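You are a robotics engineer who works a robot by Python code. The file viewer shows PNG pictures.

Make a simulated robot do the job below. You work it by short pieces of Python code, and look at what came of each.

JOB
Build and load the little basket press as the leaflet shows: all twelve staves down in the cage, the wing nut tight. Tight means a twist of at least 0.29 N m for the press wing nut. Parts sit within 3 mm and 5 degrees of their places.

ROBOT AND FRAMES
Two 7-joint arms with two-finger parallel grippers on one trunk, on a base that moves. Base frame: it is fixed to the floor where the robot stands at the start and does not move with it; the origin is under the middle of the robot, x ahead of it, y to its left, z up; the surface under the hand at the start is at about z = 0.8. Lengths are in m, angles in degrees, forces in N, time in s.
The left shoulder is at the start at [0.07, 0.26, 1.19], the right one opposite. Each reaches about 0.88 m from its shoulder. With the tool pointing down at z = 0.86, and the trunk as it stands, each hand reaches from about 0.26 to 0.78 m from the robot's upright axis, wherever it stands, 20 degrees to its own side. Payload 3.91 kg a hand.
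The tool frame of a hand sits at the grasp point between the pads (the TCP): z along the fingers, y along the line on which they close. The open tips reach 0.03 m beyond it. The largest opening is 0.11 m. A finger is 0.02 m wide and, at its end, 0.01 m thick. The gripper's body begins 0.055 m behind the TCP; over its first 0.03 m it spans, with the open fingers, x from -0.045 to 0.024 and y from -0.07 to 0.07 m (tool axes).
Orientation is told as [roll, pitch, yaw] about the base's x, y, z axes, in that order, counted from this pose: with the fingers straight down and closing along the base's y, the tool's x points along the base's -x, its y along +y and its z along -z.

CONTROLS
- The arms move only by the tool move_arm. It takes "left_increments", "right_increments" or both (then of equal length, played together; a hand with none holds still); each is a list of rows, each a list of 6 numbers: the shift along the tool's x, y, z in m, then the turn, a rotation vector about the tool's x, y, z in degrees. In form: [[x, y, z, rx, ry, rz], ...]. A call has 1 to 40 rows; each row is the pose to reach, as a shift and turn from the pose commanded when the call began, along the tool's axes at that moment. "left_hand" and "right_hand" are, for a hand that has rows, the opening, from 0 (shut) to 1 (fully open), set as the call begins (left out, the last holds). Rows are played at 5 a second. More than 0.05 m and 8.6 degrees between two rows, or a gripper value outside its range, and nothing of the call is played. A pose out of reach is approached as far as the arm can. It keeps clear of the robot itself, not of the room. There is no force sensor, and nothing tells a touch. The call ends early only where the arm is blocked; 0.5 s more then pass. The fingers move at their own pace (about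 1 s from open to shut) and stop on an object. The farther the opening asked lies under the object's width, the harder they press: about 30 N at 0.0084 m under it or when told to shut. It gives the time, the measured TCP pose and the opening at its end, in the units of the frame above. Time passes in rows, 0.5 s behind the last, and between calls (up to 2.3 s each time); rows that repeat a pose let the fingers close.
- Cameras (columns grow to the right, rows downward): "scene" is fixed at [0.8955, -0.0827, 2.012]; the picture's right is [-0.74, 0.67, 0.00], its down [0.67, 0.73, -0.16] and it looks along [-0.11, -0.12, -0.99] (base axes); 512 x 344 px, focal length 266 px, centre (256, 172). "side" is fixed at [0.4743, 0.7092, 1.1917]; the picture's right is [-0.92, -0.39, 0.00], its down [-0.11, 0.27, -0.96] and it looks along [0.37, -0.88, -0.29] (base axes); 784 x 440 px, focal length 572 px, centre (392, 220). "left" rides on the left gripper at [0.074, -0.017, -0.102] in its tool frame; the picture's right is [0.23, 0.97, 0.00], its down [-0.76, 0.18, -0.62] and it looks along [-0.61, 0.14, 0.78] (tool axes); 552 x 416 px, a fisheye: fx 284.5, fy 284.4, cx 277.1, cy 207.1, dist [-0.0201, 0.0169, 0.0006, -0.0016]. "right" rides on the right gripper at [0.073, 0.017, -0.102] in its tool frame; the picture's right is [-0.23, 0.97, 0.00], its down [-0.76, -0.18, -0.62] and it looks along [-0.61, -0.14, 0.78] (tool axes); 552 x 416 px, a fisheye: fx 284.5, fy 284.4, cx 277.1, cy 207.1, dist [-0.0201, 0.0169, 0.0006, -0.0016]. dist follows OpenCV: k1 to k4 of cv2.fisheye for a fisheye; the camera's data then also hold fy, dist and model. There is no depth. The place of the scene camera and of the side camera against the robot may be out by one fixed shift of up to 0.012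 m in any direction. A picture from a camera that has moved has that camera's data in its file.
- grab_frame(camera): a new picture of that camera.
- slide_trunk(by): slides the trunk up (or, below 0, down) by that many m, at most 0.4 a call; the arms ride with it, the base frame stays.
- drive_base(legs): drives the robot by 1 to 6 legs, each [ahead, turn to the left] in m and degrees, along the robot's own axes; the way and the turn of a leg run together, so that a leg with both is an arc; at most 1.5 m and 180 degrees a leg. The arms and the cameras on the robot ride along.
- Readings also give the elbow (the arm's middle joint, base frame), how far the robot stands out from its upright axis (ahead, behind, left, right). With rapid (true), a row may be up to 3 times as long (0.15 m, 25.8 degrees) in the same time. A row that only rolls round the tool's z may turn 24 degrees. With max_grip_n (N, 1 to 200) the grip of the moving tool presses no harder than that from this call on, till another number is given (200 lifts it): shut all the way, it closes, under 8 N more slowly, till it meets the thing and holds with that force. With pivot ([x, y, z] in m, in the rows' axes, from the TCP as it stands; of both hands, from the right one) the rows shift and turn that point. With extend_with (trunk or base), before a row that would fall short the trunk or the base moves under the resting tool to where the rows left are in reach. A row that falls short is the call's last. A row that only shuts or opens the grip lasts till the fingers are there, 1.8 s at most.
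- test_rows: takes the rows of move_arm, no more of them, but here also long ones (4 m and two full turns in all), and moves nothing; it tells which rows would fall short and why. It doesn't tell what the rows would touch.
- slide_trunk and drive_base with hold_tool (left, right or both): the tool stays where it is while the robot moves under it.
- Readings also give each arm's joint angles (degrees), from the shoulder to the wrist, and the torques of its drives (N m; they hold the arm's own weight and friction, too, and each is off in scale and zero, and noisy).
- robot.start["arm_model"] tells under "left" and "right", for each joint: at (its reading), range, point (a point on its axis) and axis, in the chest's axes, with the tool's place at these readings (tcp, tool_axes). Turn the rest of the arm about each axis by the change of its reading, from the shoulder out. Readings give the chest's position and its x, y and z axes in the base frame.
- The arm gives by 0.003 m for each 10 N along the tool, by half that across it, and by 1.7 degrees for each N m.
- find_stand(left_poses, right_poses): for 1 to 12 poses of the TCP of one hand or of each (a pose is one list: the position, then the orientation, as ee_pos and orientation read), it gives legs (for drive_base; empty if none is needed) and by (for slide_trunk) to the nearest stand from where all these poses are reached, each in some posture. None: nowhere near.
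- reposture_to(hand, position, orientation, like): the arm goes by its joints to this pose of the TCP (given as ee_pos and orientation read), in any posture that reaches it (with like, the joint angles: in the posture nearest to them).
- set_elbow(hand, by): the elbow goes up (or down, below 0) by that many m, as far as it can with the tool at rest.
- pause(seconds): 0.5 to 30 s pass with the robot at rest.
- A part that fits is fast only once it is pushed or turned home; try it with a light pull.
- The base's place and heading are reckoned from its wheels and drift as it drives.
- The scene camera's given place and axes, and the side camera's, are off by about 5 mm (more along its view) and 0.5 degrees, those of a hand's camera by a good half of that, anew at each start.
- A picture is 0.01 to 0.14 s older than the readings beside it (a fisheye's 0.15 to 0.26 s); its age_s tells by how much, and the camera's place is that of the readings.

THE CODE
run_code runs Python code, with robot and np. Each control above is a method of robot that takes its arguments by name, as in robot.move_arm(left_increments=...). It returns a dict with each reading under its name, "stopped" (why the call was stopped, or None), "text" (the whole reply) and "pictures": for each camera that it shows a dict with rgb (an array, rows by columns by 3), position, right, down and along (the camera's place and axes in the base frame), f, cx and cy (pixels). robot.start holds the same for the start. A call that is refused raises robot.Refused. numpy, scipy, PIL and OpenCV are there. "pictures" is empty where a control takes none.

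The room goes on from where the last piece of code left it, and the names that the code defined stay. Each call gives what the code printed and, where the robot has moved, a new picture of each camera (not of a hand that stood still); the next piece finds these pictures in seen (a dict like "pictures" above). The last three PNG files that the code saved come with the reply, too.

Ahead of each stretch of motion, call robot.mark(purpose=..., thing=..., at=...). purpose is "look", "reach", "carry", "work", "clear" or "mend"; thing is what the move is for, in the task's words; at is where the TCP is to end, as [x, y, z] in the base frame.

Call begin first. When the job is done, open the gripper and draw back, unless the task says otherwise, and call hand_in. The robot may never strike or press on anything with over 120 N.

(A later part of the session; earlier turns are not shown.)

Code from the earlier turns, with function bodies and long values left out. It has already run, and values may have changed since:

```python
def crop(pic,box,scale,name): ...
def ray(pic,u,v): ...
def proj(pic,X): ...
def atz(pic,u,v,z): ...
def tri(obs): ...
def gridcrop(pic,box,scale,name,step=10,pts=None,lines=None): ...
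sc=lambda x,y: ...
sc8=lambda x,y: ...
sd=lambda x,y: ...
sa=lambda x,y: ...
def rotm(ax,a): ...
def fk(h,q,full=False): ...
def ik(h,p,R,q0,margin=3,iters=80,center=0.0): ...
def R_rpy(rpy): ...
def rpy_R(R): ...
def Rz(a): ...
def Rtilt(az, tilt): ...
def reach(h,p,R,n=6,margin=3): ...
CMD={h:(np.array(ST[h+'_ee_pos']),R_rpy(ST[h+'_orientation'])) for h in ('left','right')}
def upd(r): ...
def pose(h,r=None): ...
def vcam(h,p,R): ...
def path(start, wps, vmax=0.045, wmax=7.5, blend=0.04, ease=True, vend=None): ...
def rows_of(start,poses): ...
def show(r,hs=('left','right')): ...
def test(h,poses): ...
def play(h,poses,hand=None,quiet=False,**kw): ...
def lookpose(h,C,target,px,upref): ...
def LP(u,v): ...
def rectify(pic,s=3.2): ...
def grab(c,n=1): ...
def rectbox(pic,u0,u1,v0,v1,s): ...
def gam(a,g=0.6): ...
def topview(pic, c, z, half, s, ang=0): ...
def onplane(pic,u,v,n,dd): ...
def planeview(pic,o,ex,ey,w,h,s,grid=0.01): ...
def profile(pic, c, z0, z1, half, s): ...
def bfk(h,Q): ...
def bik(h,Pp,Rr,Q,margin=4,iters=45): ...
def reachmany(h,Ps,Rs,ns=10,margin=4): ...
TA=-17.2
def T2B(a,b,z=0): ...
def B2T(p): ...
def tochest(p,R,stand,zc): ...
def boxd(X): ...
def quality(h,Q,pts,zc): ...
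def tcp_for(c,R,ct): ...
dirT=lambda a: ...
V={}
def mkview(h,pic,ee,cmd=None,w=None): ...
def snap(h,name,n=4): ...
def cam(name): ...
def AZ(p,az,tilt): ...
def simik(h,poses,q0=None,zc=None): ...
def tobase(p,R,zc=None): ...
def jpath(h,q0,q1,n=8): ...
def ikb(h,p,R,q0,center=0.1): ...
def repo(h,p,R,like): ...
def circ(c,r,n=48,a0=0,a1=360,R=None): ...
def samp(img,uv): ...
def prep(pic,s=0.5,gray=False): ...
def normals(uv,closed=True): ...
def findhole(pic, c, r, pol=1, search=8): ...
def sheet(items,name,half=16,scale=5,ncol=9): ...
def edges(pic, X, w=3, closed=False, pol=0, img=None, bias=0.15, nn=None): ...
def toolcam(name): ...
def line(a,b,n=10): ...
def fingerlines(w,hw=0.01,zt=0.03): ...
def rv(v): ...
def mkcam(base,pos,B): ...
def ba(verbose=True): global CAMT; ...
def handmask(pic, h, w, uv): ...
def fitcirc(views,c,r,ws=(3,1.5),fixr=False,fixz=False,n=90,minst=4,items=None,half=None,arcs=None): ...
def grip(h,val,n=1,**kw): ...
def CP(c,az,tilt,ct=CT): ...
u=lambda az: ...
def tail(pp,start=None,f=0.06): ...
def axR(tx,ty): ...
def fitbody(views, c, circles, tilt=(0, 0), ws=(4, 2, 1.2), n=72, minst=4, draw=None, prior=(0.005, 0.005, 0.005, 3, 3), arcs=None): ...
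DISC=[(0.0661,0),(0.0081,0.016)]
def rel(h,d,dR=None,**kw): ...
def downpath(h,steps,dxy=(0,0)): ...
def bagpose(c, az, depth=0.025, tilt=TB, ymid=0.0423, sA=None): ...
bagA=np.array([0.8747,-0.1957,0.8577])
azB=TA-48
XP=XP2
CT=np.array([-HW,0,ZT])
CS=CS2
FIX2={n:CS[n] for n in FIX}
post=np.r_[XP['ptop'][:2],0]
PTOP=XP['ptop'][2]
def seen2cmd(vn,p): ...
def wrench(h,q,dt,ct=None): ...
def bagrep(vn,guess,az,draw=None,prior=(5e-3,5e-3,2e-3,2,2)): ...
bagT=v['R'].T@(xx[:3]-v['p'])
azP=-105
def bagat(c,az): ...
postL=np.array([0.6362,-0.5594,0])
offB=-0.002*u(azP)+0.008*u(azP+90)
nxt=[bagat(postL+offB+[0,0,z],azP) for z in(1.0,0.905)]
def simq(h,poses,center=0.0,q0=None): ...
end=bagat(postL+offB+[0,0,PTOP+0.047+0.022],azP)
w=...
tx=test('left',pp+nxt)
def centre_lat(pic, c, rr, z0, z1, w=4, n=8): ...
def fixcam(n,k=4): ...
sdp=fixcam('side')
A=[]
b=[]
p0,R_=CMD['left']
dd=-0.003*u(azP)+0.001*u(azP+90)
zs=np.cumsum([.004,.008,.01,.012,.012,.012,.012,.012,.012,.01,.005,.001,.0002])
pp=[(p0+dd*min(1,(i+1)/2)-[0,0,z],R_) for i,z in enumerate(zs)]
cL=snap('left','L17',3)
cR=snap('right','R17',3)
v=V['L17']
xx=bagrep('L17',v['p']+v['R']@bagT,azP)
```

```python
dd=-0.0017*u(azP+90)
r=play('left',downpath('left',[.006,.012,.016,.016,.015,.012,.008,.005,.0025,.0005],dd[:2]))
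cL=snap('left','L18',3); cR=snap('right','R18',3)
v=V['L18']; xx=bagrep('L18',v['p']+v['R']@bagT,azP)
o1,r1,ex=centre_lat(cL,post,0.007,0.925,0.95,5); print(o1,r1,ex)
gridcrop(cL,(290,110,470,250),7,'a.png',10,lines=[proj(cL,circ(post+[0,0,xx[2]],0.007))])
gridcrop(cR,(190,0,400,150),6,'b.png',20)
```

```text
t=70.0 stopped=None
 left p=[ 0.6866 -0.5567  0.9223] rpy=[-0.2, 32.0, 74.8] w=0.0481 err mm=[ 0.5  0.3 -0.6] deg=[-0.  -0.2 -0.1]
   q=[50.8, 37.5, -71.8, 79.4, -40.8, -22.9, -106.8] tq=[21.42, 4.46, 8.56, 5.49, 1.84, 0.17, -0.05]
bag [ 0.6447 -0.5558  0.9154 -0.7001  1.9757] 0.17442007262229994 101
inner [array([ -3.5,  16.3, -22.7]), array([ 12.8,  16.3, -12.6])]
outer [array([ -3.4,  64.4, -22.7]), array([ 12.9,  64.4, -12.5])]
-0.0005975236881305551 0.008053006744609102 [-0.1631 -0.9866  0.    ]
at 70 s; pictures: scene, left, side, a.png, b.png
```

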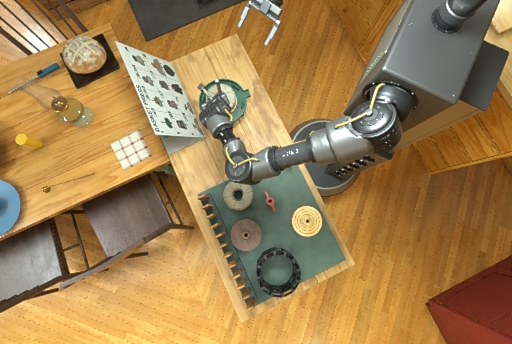

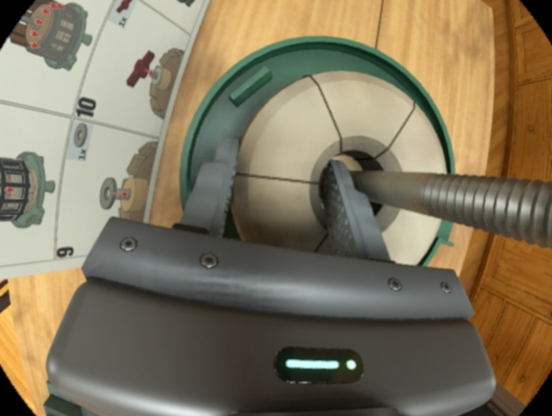

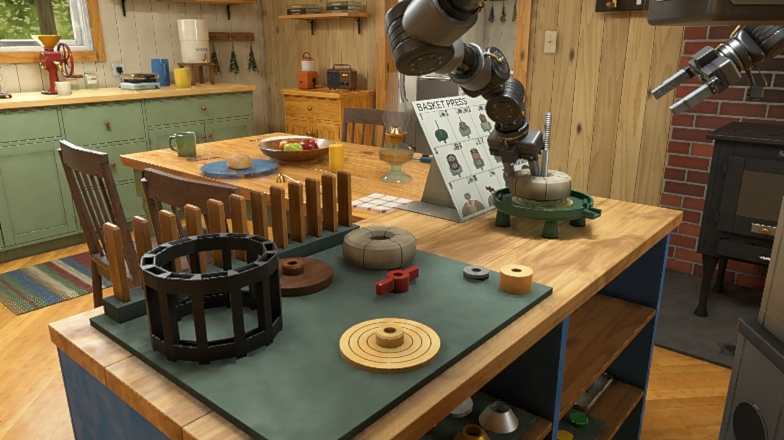

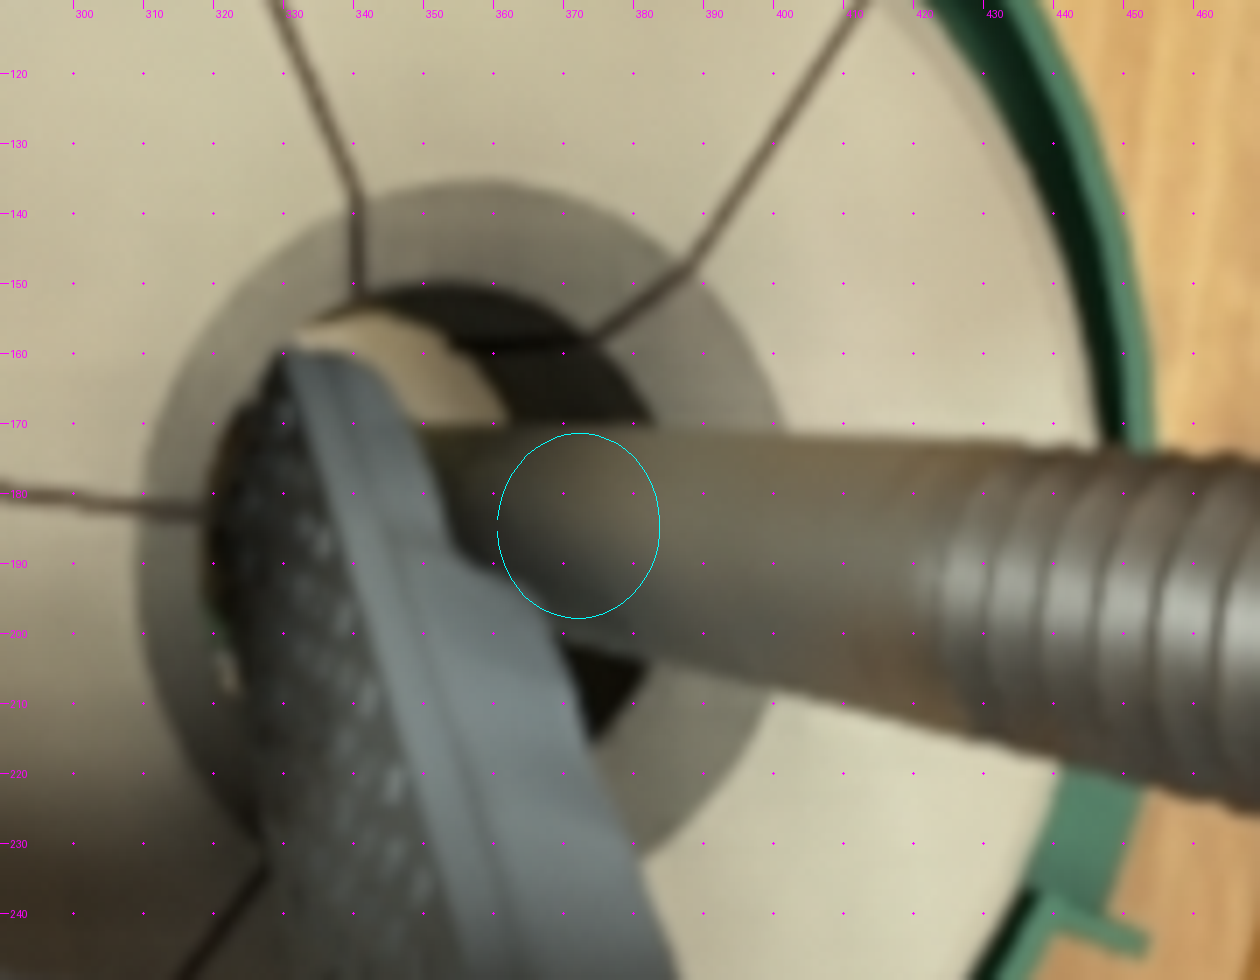

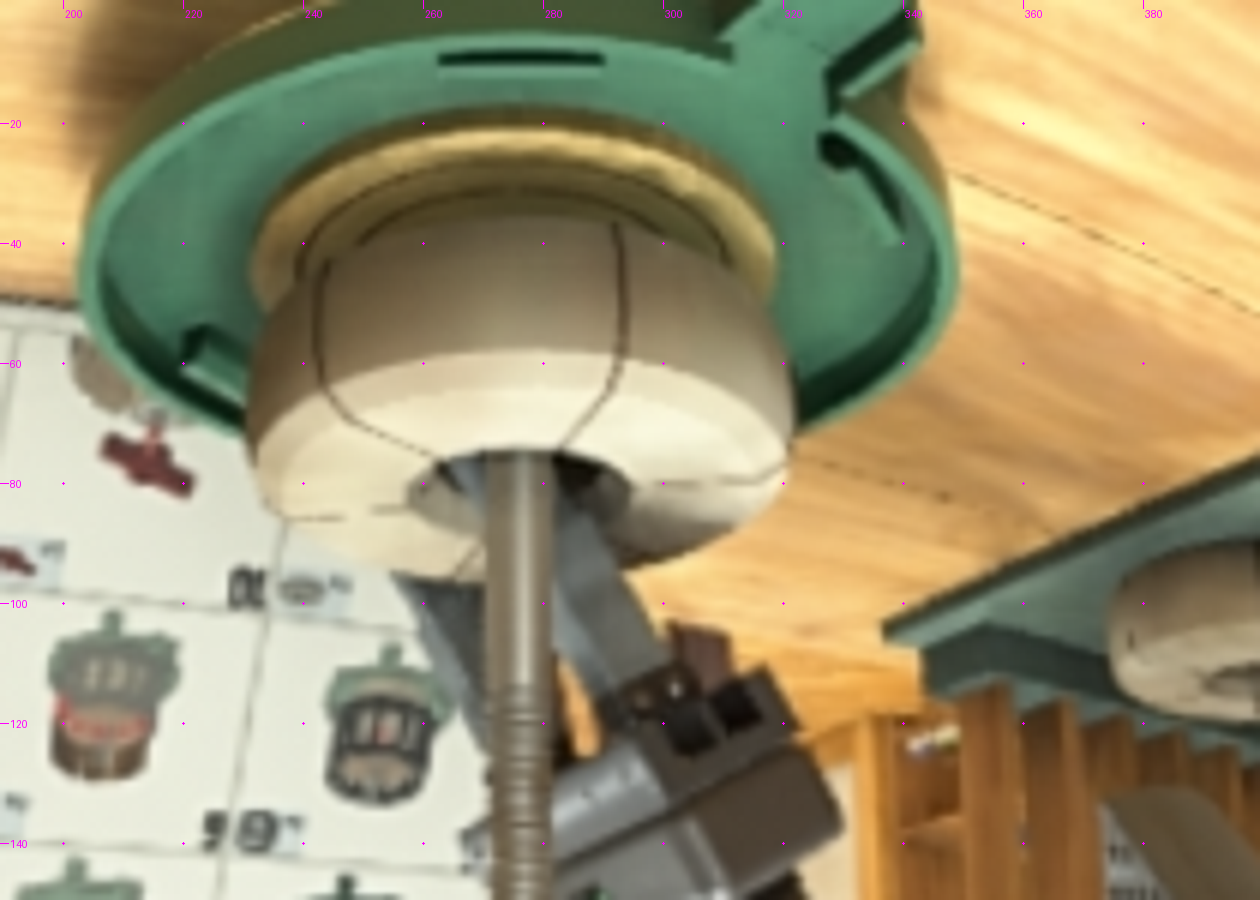

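```python
robot.mark(purpose='clear',thing='first pulp bag',at=list(CMD['left'][0]-0.06*CMD['left'][1][:,2]))
r=grip('left',0.485,n=2)
cL=snap('left','L19',3); cR=snap('right','R19',3)
gridcrop(cR,(190,0,400,150),6,'b.png',20,lines=[proj(cR,circ(post+[0,0,0.9045],0.0276)),proj(cR,circ(post+[0,0,0.896],0.066))])
```

```text
t=70.8 stopped=None
 left p=[ 0.6856 -0.5569  0.9226] rpy=[-0.3, 32.0, 74.8] w=0.0525 err mm=[-0.5  0.1 -0.3] deg=[-0.1 -0.2 -0. ]
   q=[50.8, 37.5, -71.8, 79.2, -40.8, -22.9, -106.9] tq=[18.09, 2.35, 6.3, 5.76, 0.97, 0.57, -0.16]
at 71 s; pictures: scene, left, side, b.png
```

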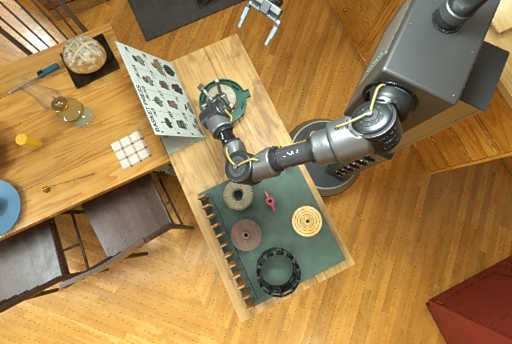

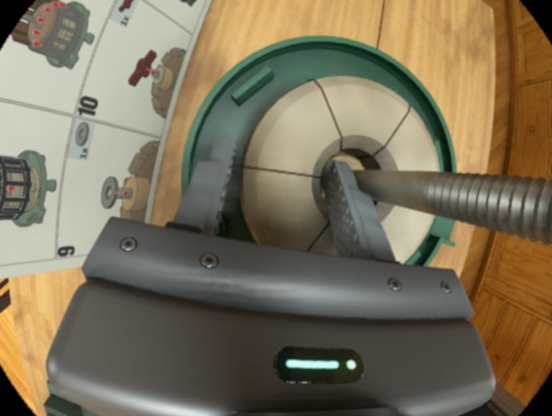

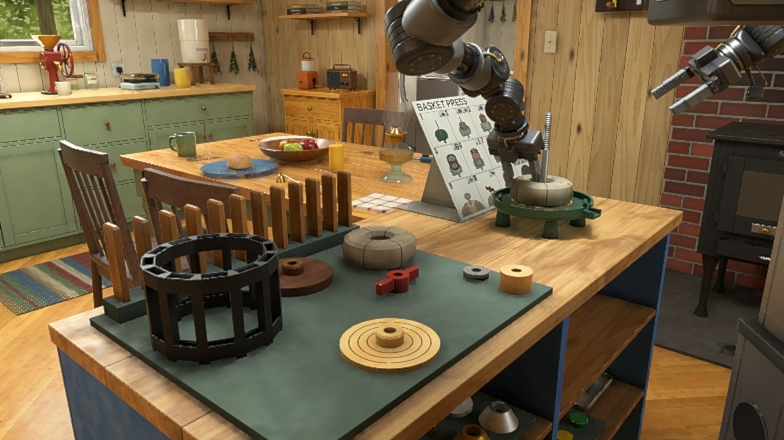

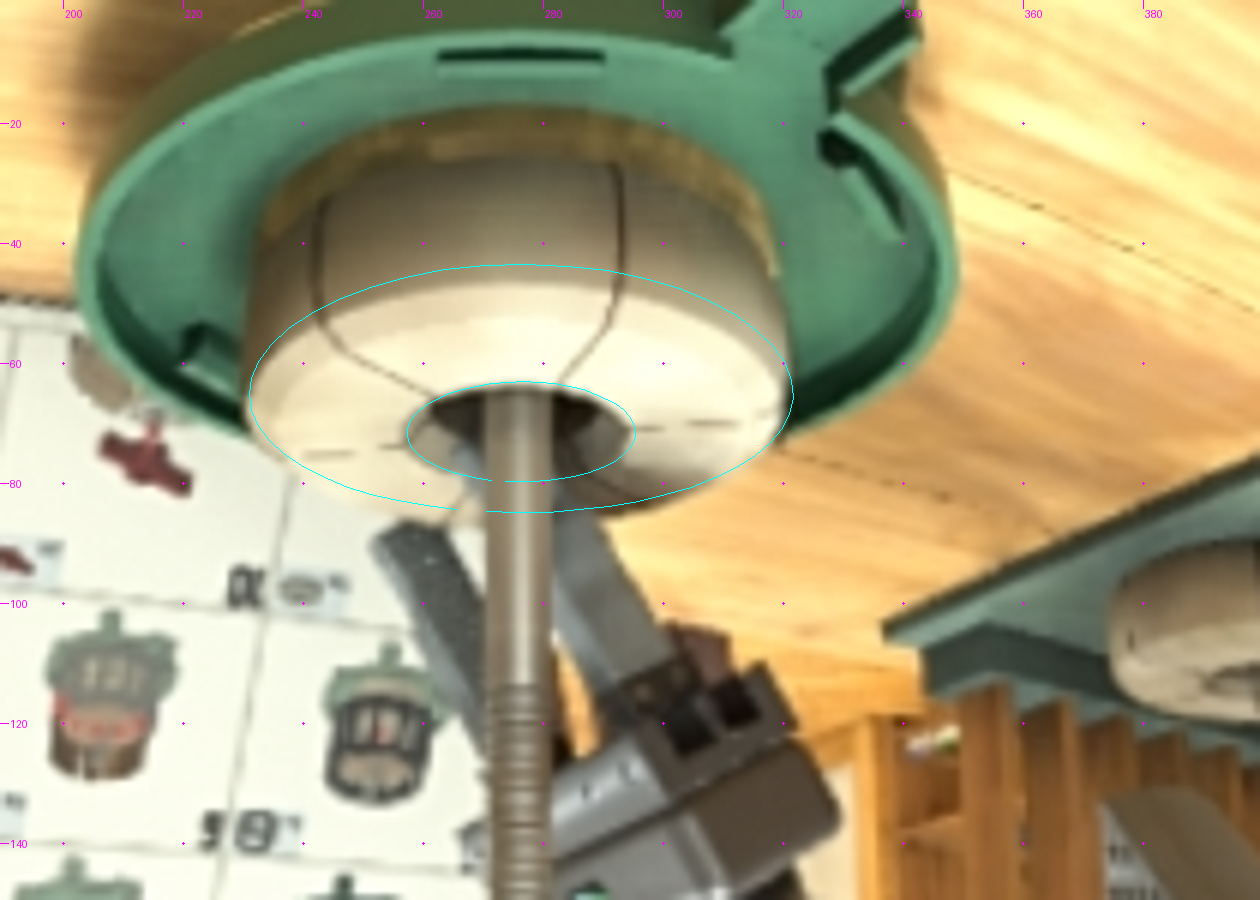

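```python
azD=-105
discB=XP['discB'].copy(); discB[2]=0.8192
gD=CP(discB+[0,0,0.0018],azD,50)
p0,R_=CMD['left']; zt_=R_[:,2]
out=[(p0-d*zt_+0.001*min(1,d/0.01)*u(azP+90),R_) for d in(0.002,0.007,0.016,0.03)]
wps=[(p0-0.07*zt_,R_),AZ((0.73,-0.38,0.985),-105,40),AZ((0.79,-0.15,0.97),-105,48),AZ((0.77,0.05,0.94),-105,50),(gD[0]+[0,0,0.05],gD[1])]
pp=out+path(out[-1],wps,blend=0.05,vmax=0.042)
tx=test('left',pp+[gD]); print(len(pp),tx); print(simq('left',pp+[gD])[3::3].round())
```

```text
23 every row is in reach
[[  52.   41.  -71.   86.  -44.  -24. -103.    0.]
 [  46.   55.  -68.  105.  -41.  -26. -100.    0.]
 [  29.   74.  -69.  118.  -16.  -21. -112.    0.]
 [  11.   88.  -77.  119.   14.   -6. -124.    0.]
 [  -3.   91.  -90.  112.   41.    9. -130.    0.]
 [ -16.   84. -102.   99.   66.   19. -129.    0.]
 [ -27.   70. -105.   80.   82.   20. -123.    0.]]
at 71 s; pictures: scene, side
```

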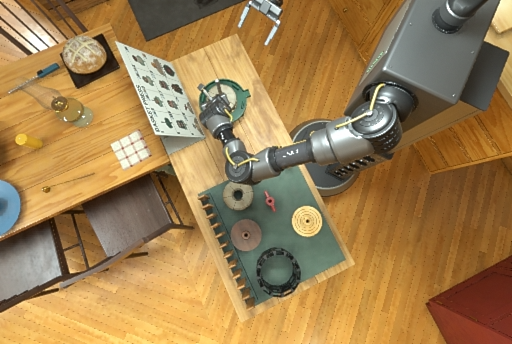

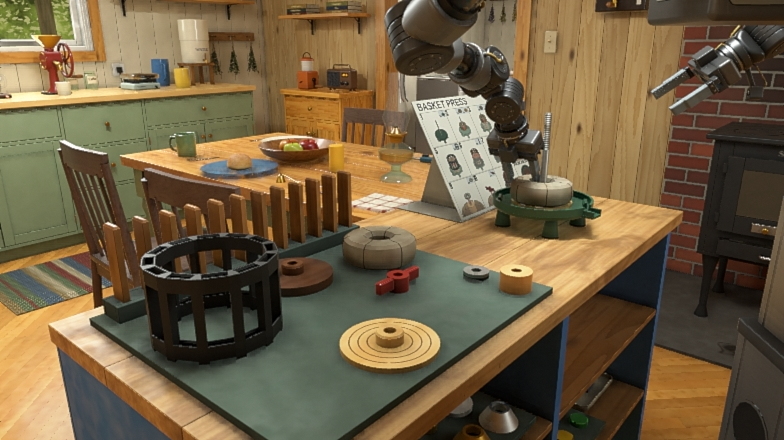

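```python
azD=-108; gD=CP(discB+[0,0,0.0018],azD,50)
wps=[(p0-0.07*zt_,R_),AZ((0.72,-0.38,0.98),-105,40),AZ((0.755,-0.15,0.955),-106,48),AZ((0.74,0.04,0.935),-108,50),(gD[0]+[0,0,0.05],gD[1])]
pp=out+path(out[-1],wps,blend=0.05,vmax=0.042)
tx=test('left',pp+[gD]); print(len(pp),tx)
if 'every' in tx:
    robot.mark(purpose='reach',thing='second press disc',at=list(gD[0]))
    r=play('left',tail(pp))
    cL=snap('left','L20',3); cR=snap('right','R20',3)
    print('bag1',fitbody(['R20'],post+[0,0,0.9045],[(0.0276,0),(0.066,-0.0087,100,180)],draw=['b.png'],ws=(2,1.2),prior=(2e-3,2e-3,3e-3,2,2)))
    xd,e,n=fitbody(['L20'],discB,DISC,draw=['a.png'],prior=(5e-3,5e-3,1e-3,.2,.2)); print(xd,e,n)
```

```text
23 every row is in reach
t=76.6 stopped=None
 left p=[0.7367 0.1113 0.8965] rpy=[-0.2, 49.6, 71.7] w=0.0535 err mm=[ 0.6  0.1 -0.8] deg=[ 0.3 -0.2 -0.1]
   q=[-35.7, 69.3, -89.8, 77.9, 74.5, 25.7, -125.8] tq=[-7.51, 14.99, -4.01, 1.12, 1.36, 0.24, -0.12]
bag1 (array([ 0.6391, -0.5587,  0.9046,  0.2946,  0.5621]), np.float64(0.14495774953011636), 90)
[0.7325 0.0965 0.8211 1.188  0.1269] 0.20394585982421753 105
at 77 s; pictures: scene, left, side, b.png, a.png
```

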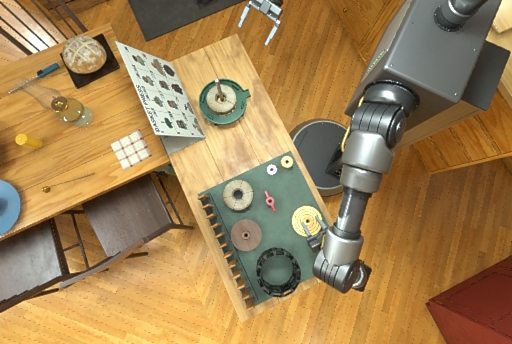

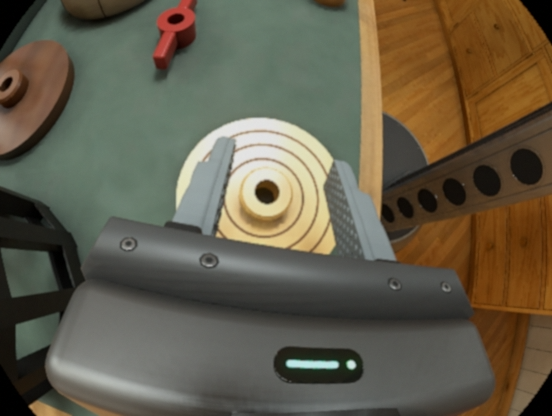

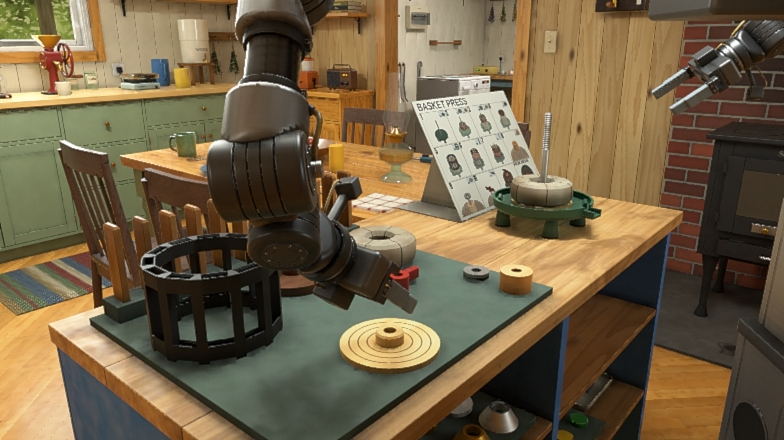

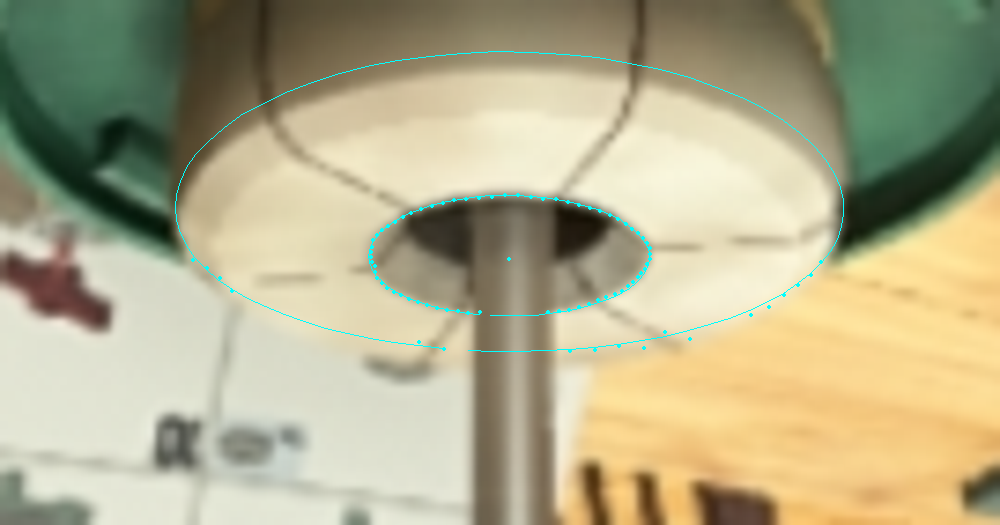

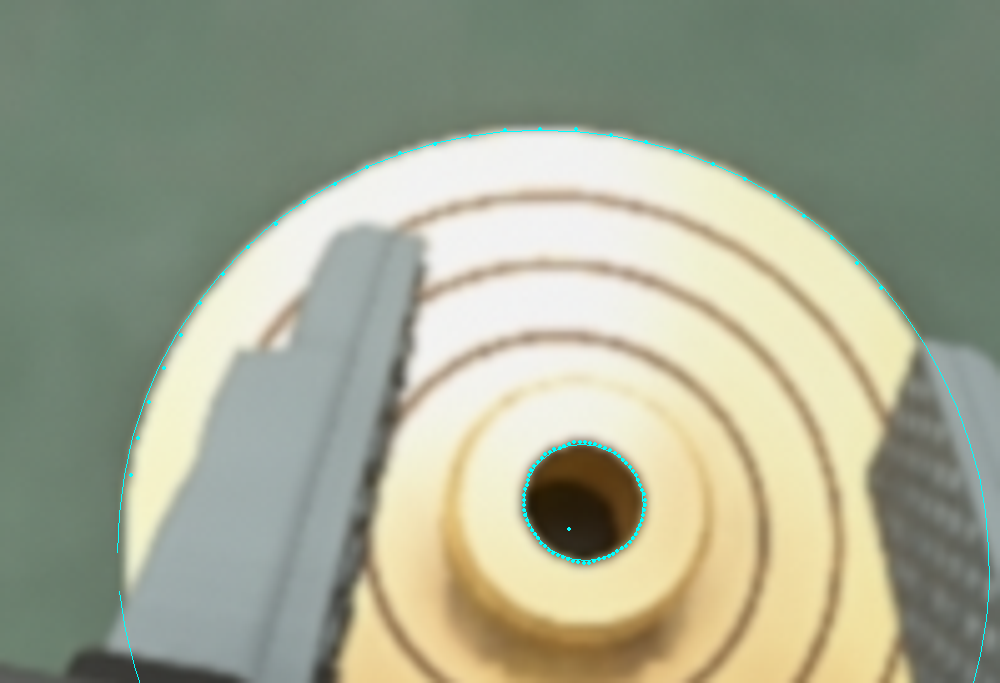

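```python
sdp=fixcam('side',6); scp=fixcam('scene',6)
for pic in(cR,sdp):
    o1,r1,ex=centre_lat(pic,post,0.007,0.925,0.965,2); o2,r2,_=centre_lat(pic,post,0.0665,0.875,0.889,2.5); print(o1,r1,o2,r2,ex,(o2-o1)*1000)
gridcrop(sdp,(485,150,605,225),10,'b.png',10,lines=[proj(sdp,circ(post+[0,0,z],rr)) for z,rr in((0.9046,0.0276),(0.882,0.0665))])
print(fitcirc(['L20'],discB+[0,0,0.016],0.008,fixz=True))
print(fitcirc(['L20'],discB,0.066,fixz=True))
gridcrop(cL,(160,100,360,260),6,'a.png',0,lines=[proj(cL,circ(discB+[0,0,dz],rr,90)) for rr,dz in((0.0661,0),(0.008,0.016),(0.054,0),(0.042,0),(0.030,0))])
```

```text
-0.0007934280849193277 0.00779342808491933 -0.0005234245634848436 0.06588177443824467 [-0.146   0.9893  0.    ] 0.27000352143448414
-0.0002090293445369206 0.006333602862183534 0.0025260263593217397 0.06805294148181824 [0.9913 0.1319 0.    ] 2.7350557038586603
(array([0.7323, 0.0957, 0.8352, 0.0083]), np.float64(0.07765343727073887), 92)
(array([0.7322, 0.0955, 0.8192, 0.0656]), np.float64(0.1002087064757318), 38)
at 77 s; pictures: b.png, a.png
```

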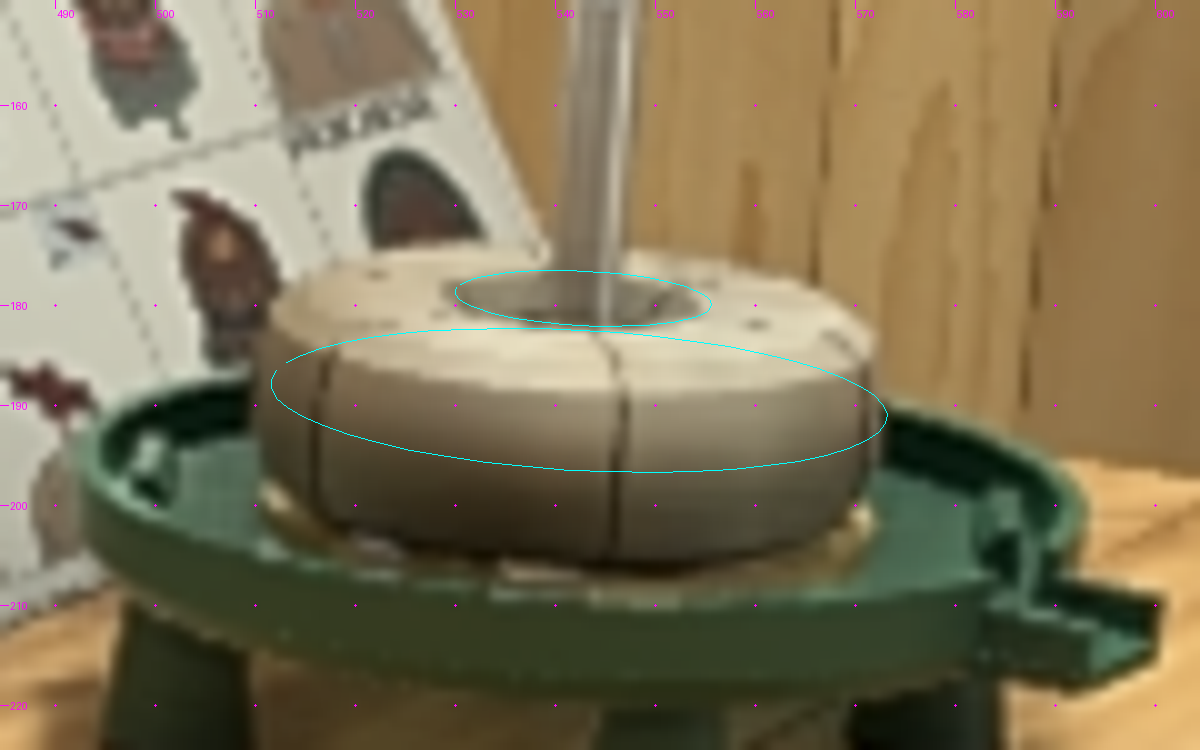

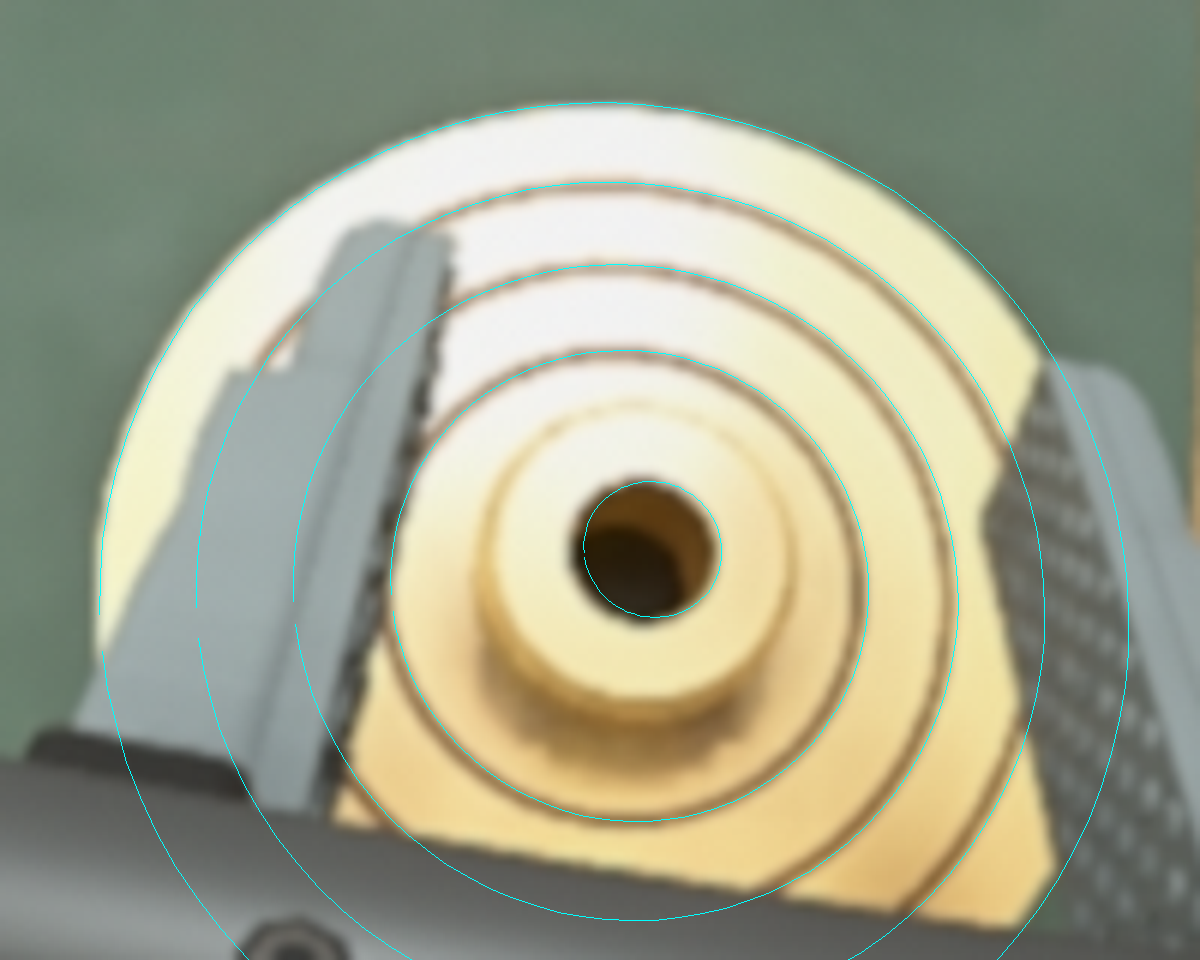

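```python
gD=CP([0.7323,0.0956,0.8192+0.002],azD,50); tgt=seen2cmd('L20',gD[0]); d=tgt-CMD['left'][0]; print(d)
p0,R_=CMD['left']
fr=np.array([0.12,0.36,0.6,0.78,0.9,0.97,0.997,1])
r=play('left',[(p0+np.r_[d[:2]*min(1,2*f),d[2]*f],R_) for f in fr])
e=pose('left')[0]-CMD['left'][0]
if np.abs(e).max()<0.0025:
    r=grip('left',0.0,max_grip_n=200)
    cL=snap('left','L21',3); v=V['L21']
    xd,e,n=fitbody(['L21'],[0.7323,0.0956,0.8192],DISC,draw=['a.png'],ws=(4,3,2,1.2),prior=(5e-3,5e-3,2e-3,.5,.5)); print(xd,e,n,v['p']+v['R']@CT)
```

```text
[ 0.0011 -0.0004 -0.0493]
t=78.5 stopped=None
 left p=[0.7362 0.1111 0.8489] rpy=[-0.2, 49.6, 71.7] w=0.0535 err mm=[-1.1  0.3  0.9] deg=[ 0.3 -0.2 -0.1]
   q=[-35.3, 62.0, -83.5, 66.0, 70.1, 29.3, -121.7] tq=[-7.78, 14.09, -3.17, 0.17, 1.26, 0.15, -0.12]
t=79.6 stopped=None
 left p=[0.7364 0.1112 0.8486] rpy=[0.1, 50.1, 72.1] w=0.0372 err mm=[-0.9  0.4  0.6] deg=[-0.1  0.1  0. ]
   q=[-35.5, 61.6, -83.1, 65.1, 70.5, 30.0, -121.0] tq=[-7.71, 14.2, -3.57, 0.71, 1.07, 0.18, -0.17]
[ 0.7311  0.0957  0.8191 -0.3732 -0.2039] 0.15669758518931282 107 [0.732  0.0969 0.8231]
at 80 s; pictures: scene, left, side, a.png
```

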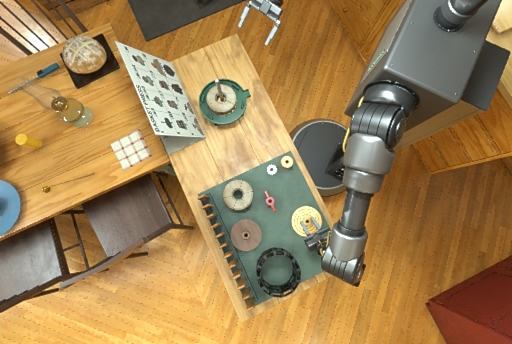

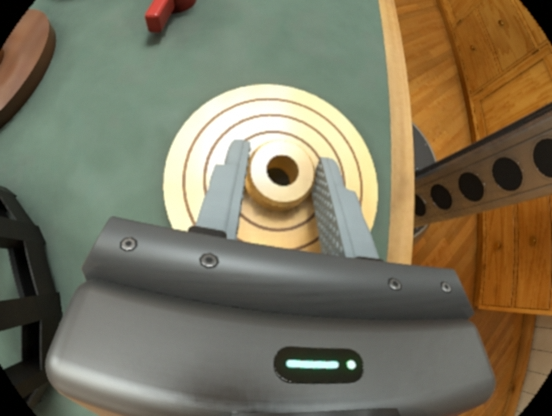

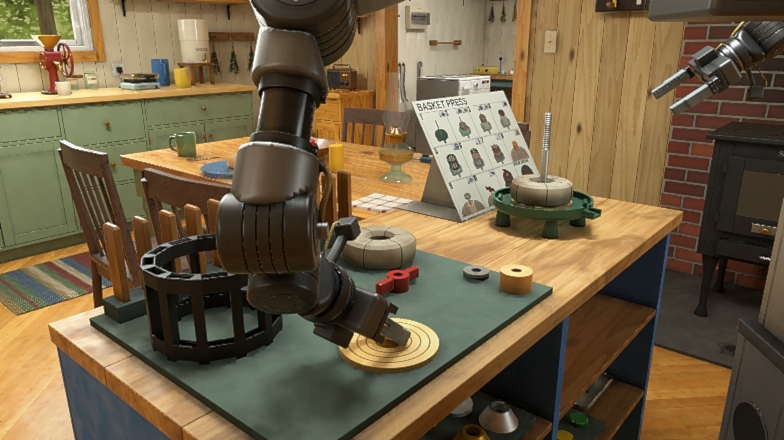

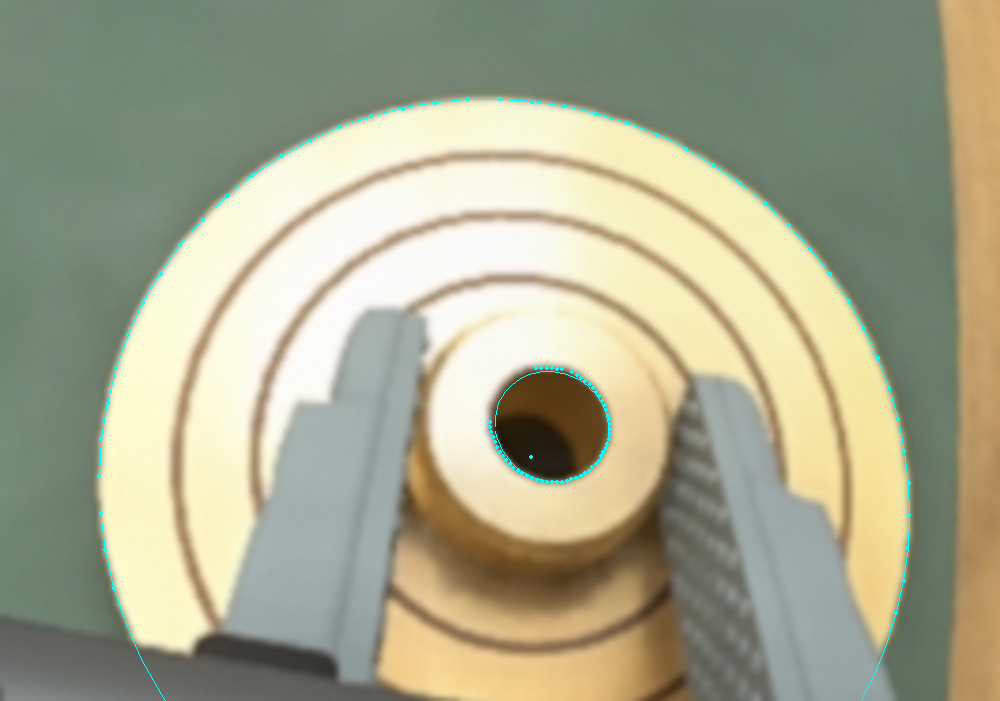

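```python
def intool(vn,x): v=V[vn]; return v['R'].T@(x[:3]-v['p'])
v=V['L6']; x6,e,n=fitbody(['L6'],v['p']+v['R']@CT-[0.001,0.002,0.003],DISC,ws=(4,3,2,1.2),prior=(5e-3,5e-3,2e-3,.5,.5)); print(x6,x6[:3]-post)
d1=intool('L6',x6); d2=intool('L21',xd); print(d1,d2)
pc6,Rc6=V['L6']['cmd']; overD=(pc6+Rc6@(d1-d2)+[0,0,0.003],Rc6)
print('cmd disc centre - post',pc6+Rc6@d1-post)
wps=[CP([0.728,0.085,0.88],azD,50),CP([0.74,-0.12,0.925],-106,50),CP([0.71,-0.33,1.0],-105,50),CP(post-0.13*u(azP)+[0,0,1.085],azP,50),overD]
pp=path(CMD['left'],wps,blend=0.05,vmax=0.042)
nxt=[(overD[0]-[0,0,z],Rc6) for z in(0.08,0.16)]
tx=test('left',pp+nxt); print(len(pp),tx); print(simq('left',pp+nxt)[3::3].round())
def holecheck(vn,circles,guess,hz,name='a.png'):
    cL=cam(vn); x,e,n=fitbody([vn],guess,circles,ws=(4,3,2,1.2),prior=(5e-3,5e-3,2e-3,.5,.5)); print('part',x,e,n,'part-post mm',(x[:2]-post[:2])*1000)
    c=proj(cL,x[:3]+[0,0,hz]).astype(int)
    gridcrop(cL,(c[0]-30,c[1]-25,c[0]+30,c[1]+35),14,name,10,lines=[proj(cL,circ(np.r_[x[:2],PTOP],0.0058)),proj(cL,circ(x[:3]+[0,0,hz],0.0082))]); return x
if 'every' in tx:
    robot.mark(purpose='carry',thing='second press disc',at=list(overD[0]-[0,0,0.155]))
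    r=play('left',tail(pp))
    cL=snap('left','L22',3); cR=snap('right','R22',3); v=V['L22']
    x=holecheck('L22',DISC,v['p']+v['R']@d2,0.016)
    gridcrop(cR,(215,150,340,215),10,'b.png',10,lines=[proj(cR,circ(np.r_[post[:2],x[2]],0.0661)),proj(cR,circ(np.r_[post[:2],x[2]+0.014],0.0183))])
```

```text
[ 0.6364 -0.5587  1.0644  0.4542 -0.2108] [-0.0008 -0.0013  1.0644]
[-0.0103  0.0004  0.0316] [-0.0118  0.0005  0.0319]
cmd disc centre - post [-0.0007 -0.0024  1.0642]
20 every row is in reach
[[ -28.   80.  -87.  100.   61.   19. -136.    0.]
 [ -15.   86.  -80.  115.   43.    7. -136.    0.]
 [  -2.   86.  -69.  125.   22.   -9. -131.    0.]
 [  15.   78.  -58.  129.   -5.  -23. -116.    0.]
 [  38.   64.  -53.  128.  -37.  -32.  -95.    0.]
 [  47.   48.  -55.  113.  -44.  -34.  -96.    0.]
 [  33.   40.  -60.   91.  -19.  -25. -123.    0.]]
t=84.2 stopped=None
 left p=[ 0.6417 -0.5435  1.0943] rpy=[0.1, 50.2, 75.0] w=0.0372 err mm=[ 0.4  0.2 -2.4] deg=[-0.2  0.1 -0.1]
   q=[46.4, 45.8, -53.5, 110.4, -44.8, -33.8, -97.4] tq=[16.61, 5.94, 7.5, 4.5, 1.78, -0.13, -0.1]
part [ 0.6361 -0.5605  1.0649  0.1266 -0.3229] 0.18479691560689784 103 part-post mm [-1.0562 -3.1194]
at 84 s; pictures: scene, left, side, a.png, b.png
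```

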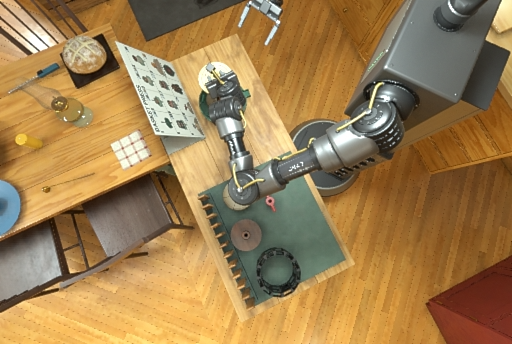

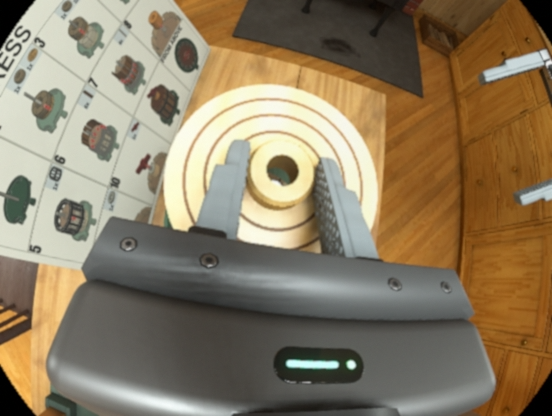

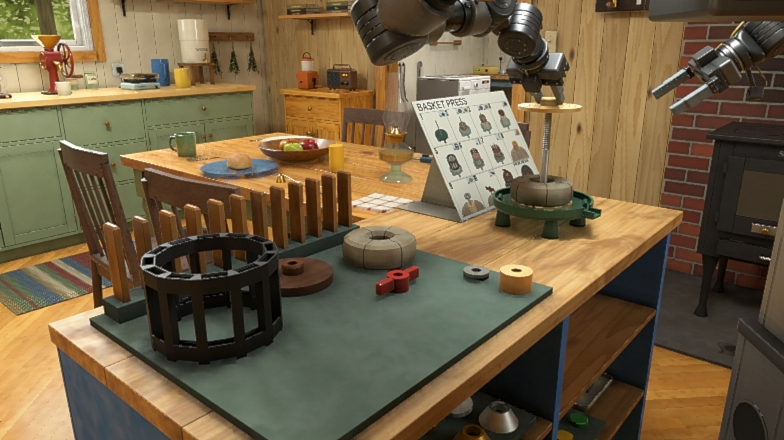

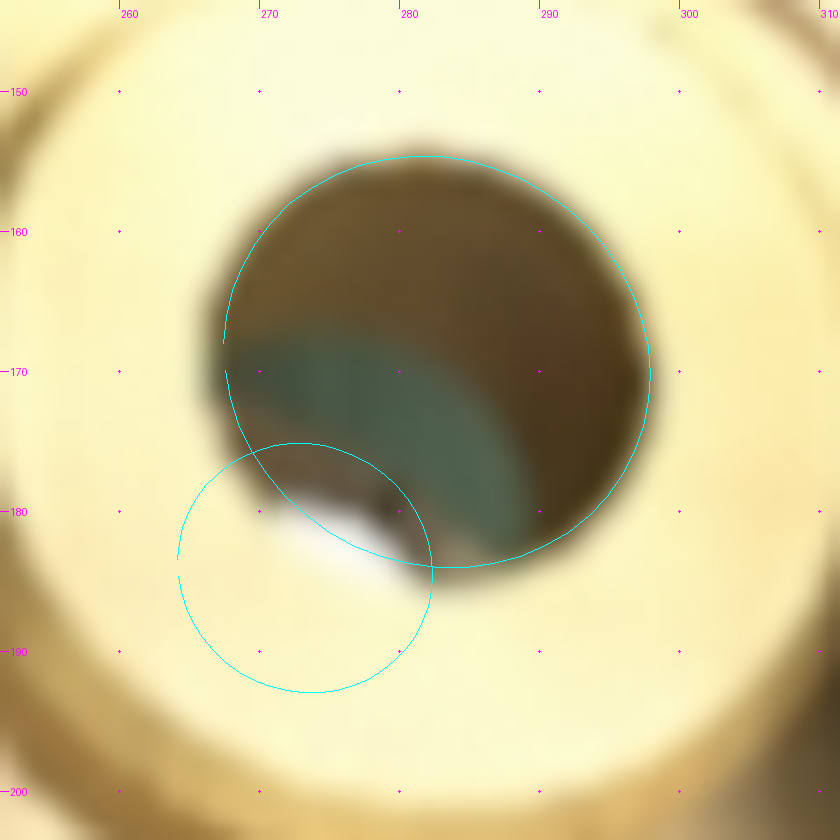

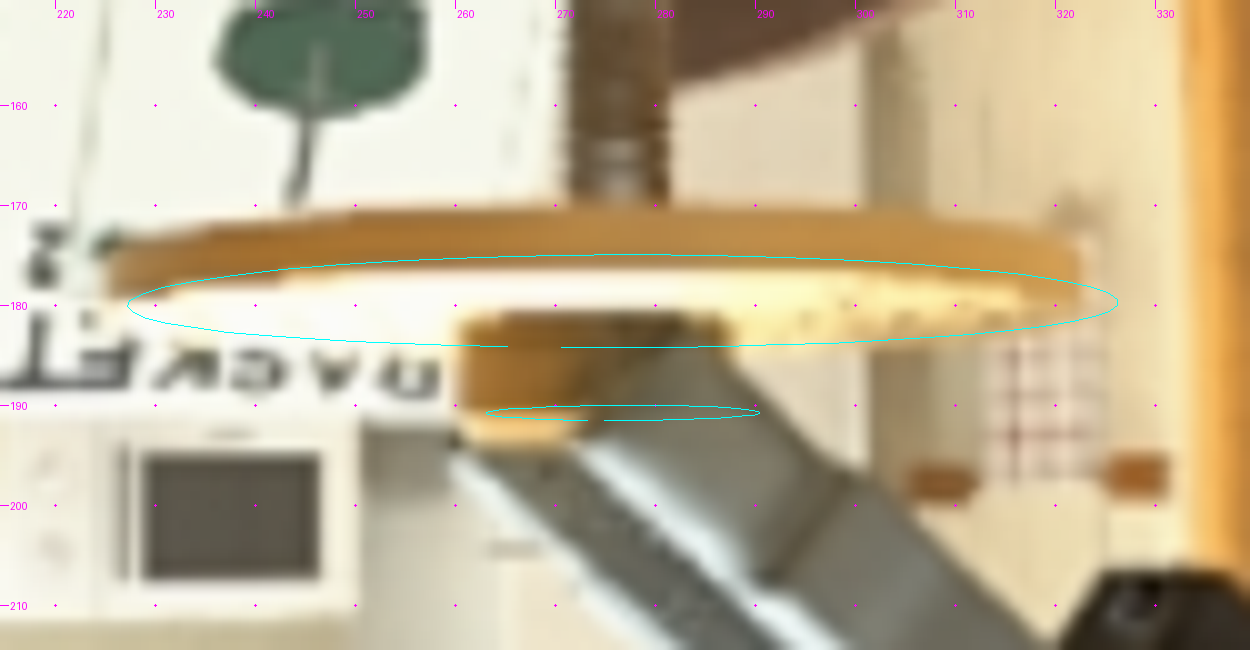

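```python
p0,R_=CMD['left']; dd=np.array([0.0006,0.0026,0])
pp=[(p0+dd*0.7,R_),(p0+dd-[0,0,0.001],R_)]+[(p0+dd-[0,0,z],R_) for z in np.cumsum([.004,.003,.003,.004,.006,.008,.008,.004,.0003])]
r=play('left',pp)
cL=snap('left','L23',3); cR=snap('right','R23',3); v=V['L23']
x=holecheck('L23',[(0.0661,0)],v['p']+v['R']@d2,0.016)
print(fitbody(['R23'],x[:3]+[0.001,0.001,0.001],[(0.0661,0)],ws=(3,2,1.2),prior=(2e-3,2e-3,3e-3,1,1)))
```

```text
t=86.6 stopped=None
 left p=[ 0.6433 -0.5424  1.0548] rpy=[0.1, 50.2, 75.1] w=0.0372 err mm=[ 1.4 -1.3 -1.6] deg=[-0.2  0.1  0. ]
   q=[41.4, 45.2, -54.5, 106.9, -37.1, -32.9, -105.4] tq=[16.06, 6.59, 7.57, 5.08, 1.6, -0.08, -0.17]
part [ 0.6386 -0.5587  1.0251 -0.1552  0.0577] 0.062206949889381094 51 part-post mm [ 1.3888 -1.3663]
(array([ 0.639 , -0.5588,  1.0272, -0.2059,  0.0699]), np.float64(0.1662039802587244), 63)
at 87 s; pictures: scene, left, side, a.png
```

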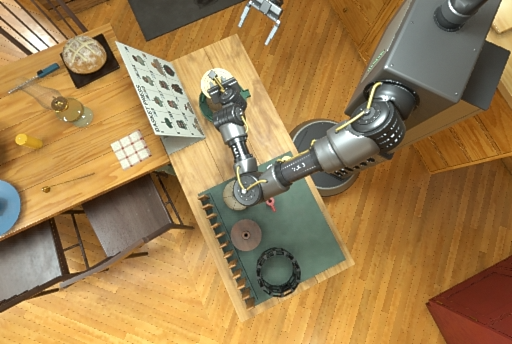

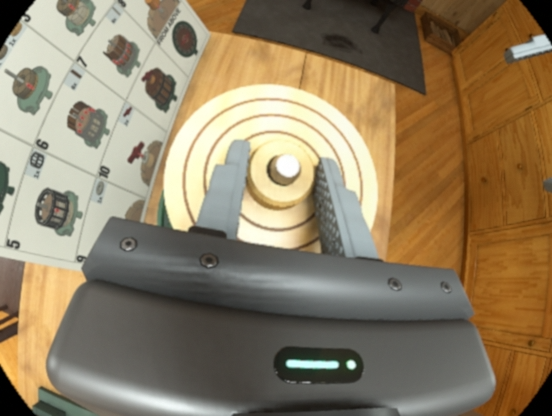

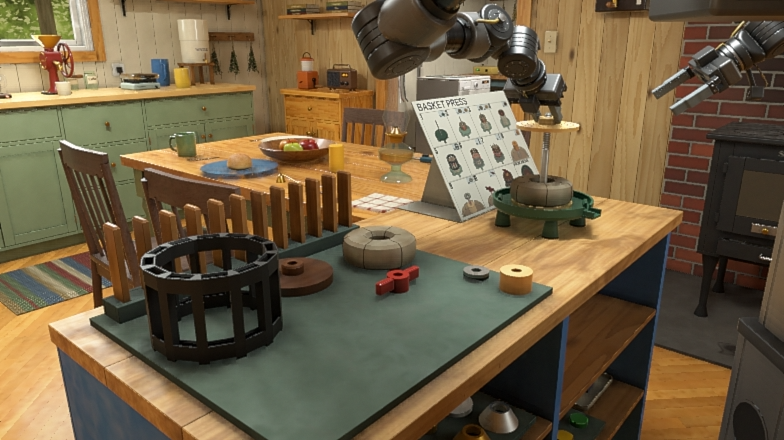

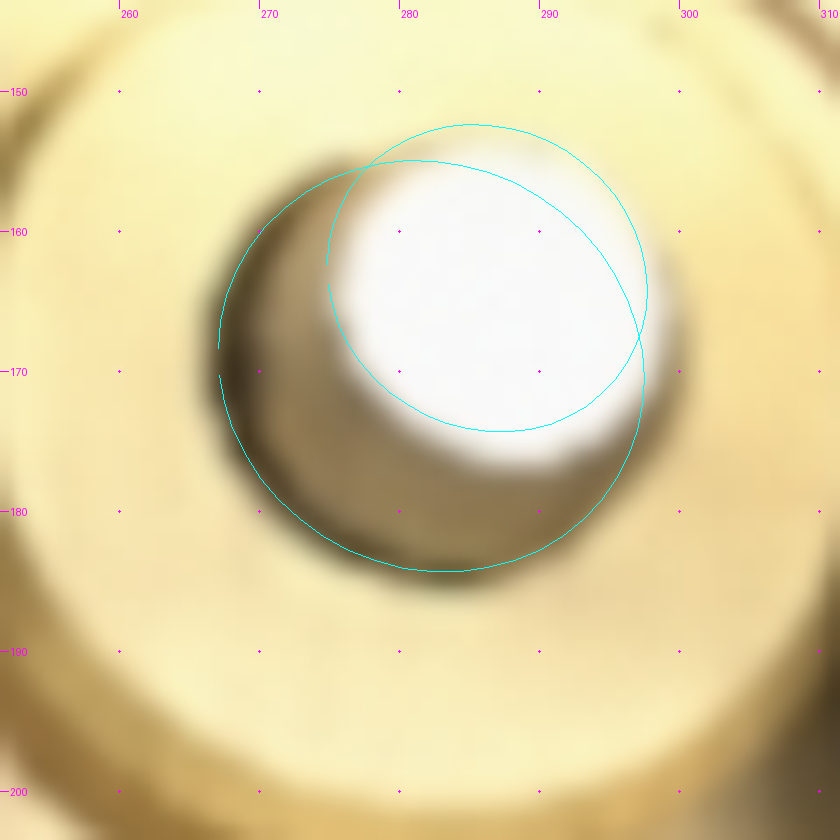

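```python
r=play('left',downpath('left',[.006,.014,.022,.024,.02,.013,.008,.0045,.002,.0005],(-0.0006,0.0004)))
cL=snap('left','L24',3); cR=snap('right','R24',3)
print(fitbody(['R24'],post+[0,0,0.913],[(0.0661,0)],ws=(3,2,1.2),prior=(1e-3,1e-3,3e-3,1,1),draw=['b.png']))
azA2=TA-50
pA,RA2=bagpose(bagA,azA2,depth=0.0235,ymid=0.0405)
p0,R_=CMD['left']
wps=[(p0-0.07*R_[:,2],R_),AZ((0.73,-0.37,0.99),-95,42),AZ((0.85,-0.22,0.95),-75,34),(pA+[0,0,0.045],RA2)]
pp=path(CMD['left'],wps,blend=0.05,vmax=0.042)
tx=test('left',pp+[(pA,RA2)]); print(len(pp),tx); print(simq('left',pp+[(pA,RA2)])[2::2].round())
```

```text
t=88.8 stopped=None
 left p=[ 0.6419 -0.5414  0.9409] rpy=[0.1, 50.2, 75.0] w=0.0372 err mm=[ 0.6 -0.7 -1.5] deg=[-0.2  0.1 -0.1]
   q=[32.2, 40.1, -58.6, 92.3, -19.5, -25.3, -123.2] tq=[15.5, 5.94, 5.6, 6.28, 1.3, 0.27, -0.21]
(array([ 0.6373, -0.5576,  0.9139, -0.5298, -0.0932]), np.float64(0.06284424048274245), 70)
14 every row is in reach
[[  28.   53.  -56.  110.  -23.  -31. -114.    0.]
 [  23.   63.  -55.  117.  -21.  -33. -108.    0.]
 [  15.   73.  -55.  120.  -15.  -32. -104.    0.]
 [   7.   81.  -57.  118.   -5.  -29. -101.    0.]
 [   1.   85.  -60.  113.    3.  -25.  -96.    0.]
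 [  -2.   85.  -62.  105.    6.  -20.  -92.    0.]
 [  -2.   78.  -62.   95.    7.  -17.  -95.    0.]]
at 89 s; pictures: scene, left, side, b.png
```

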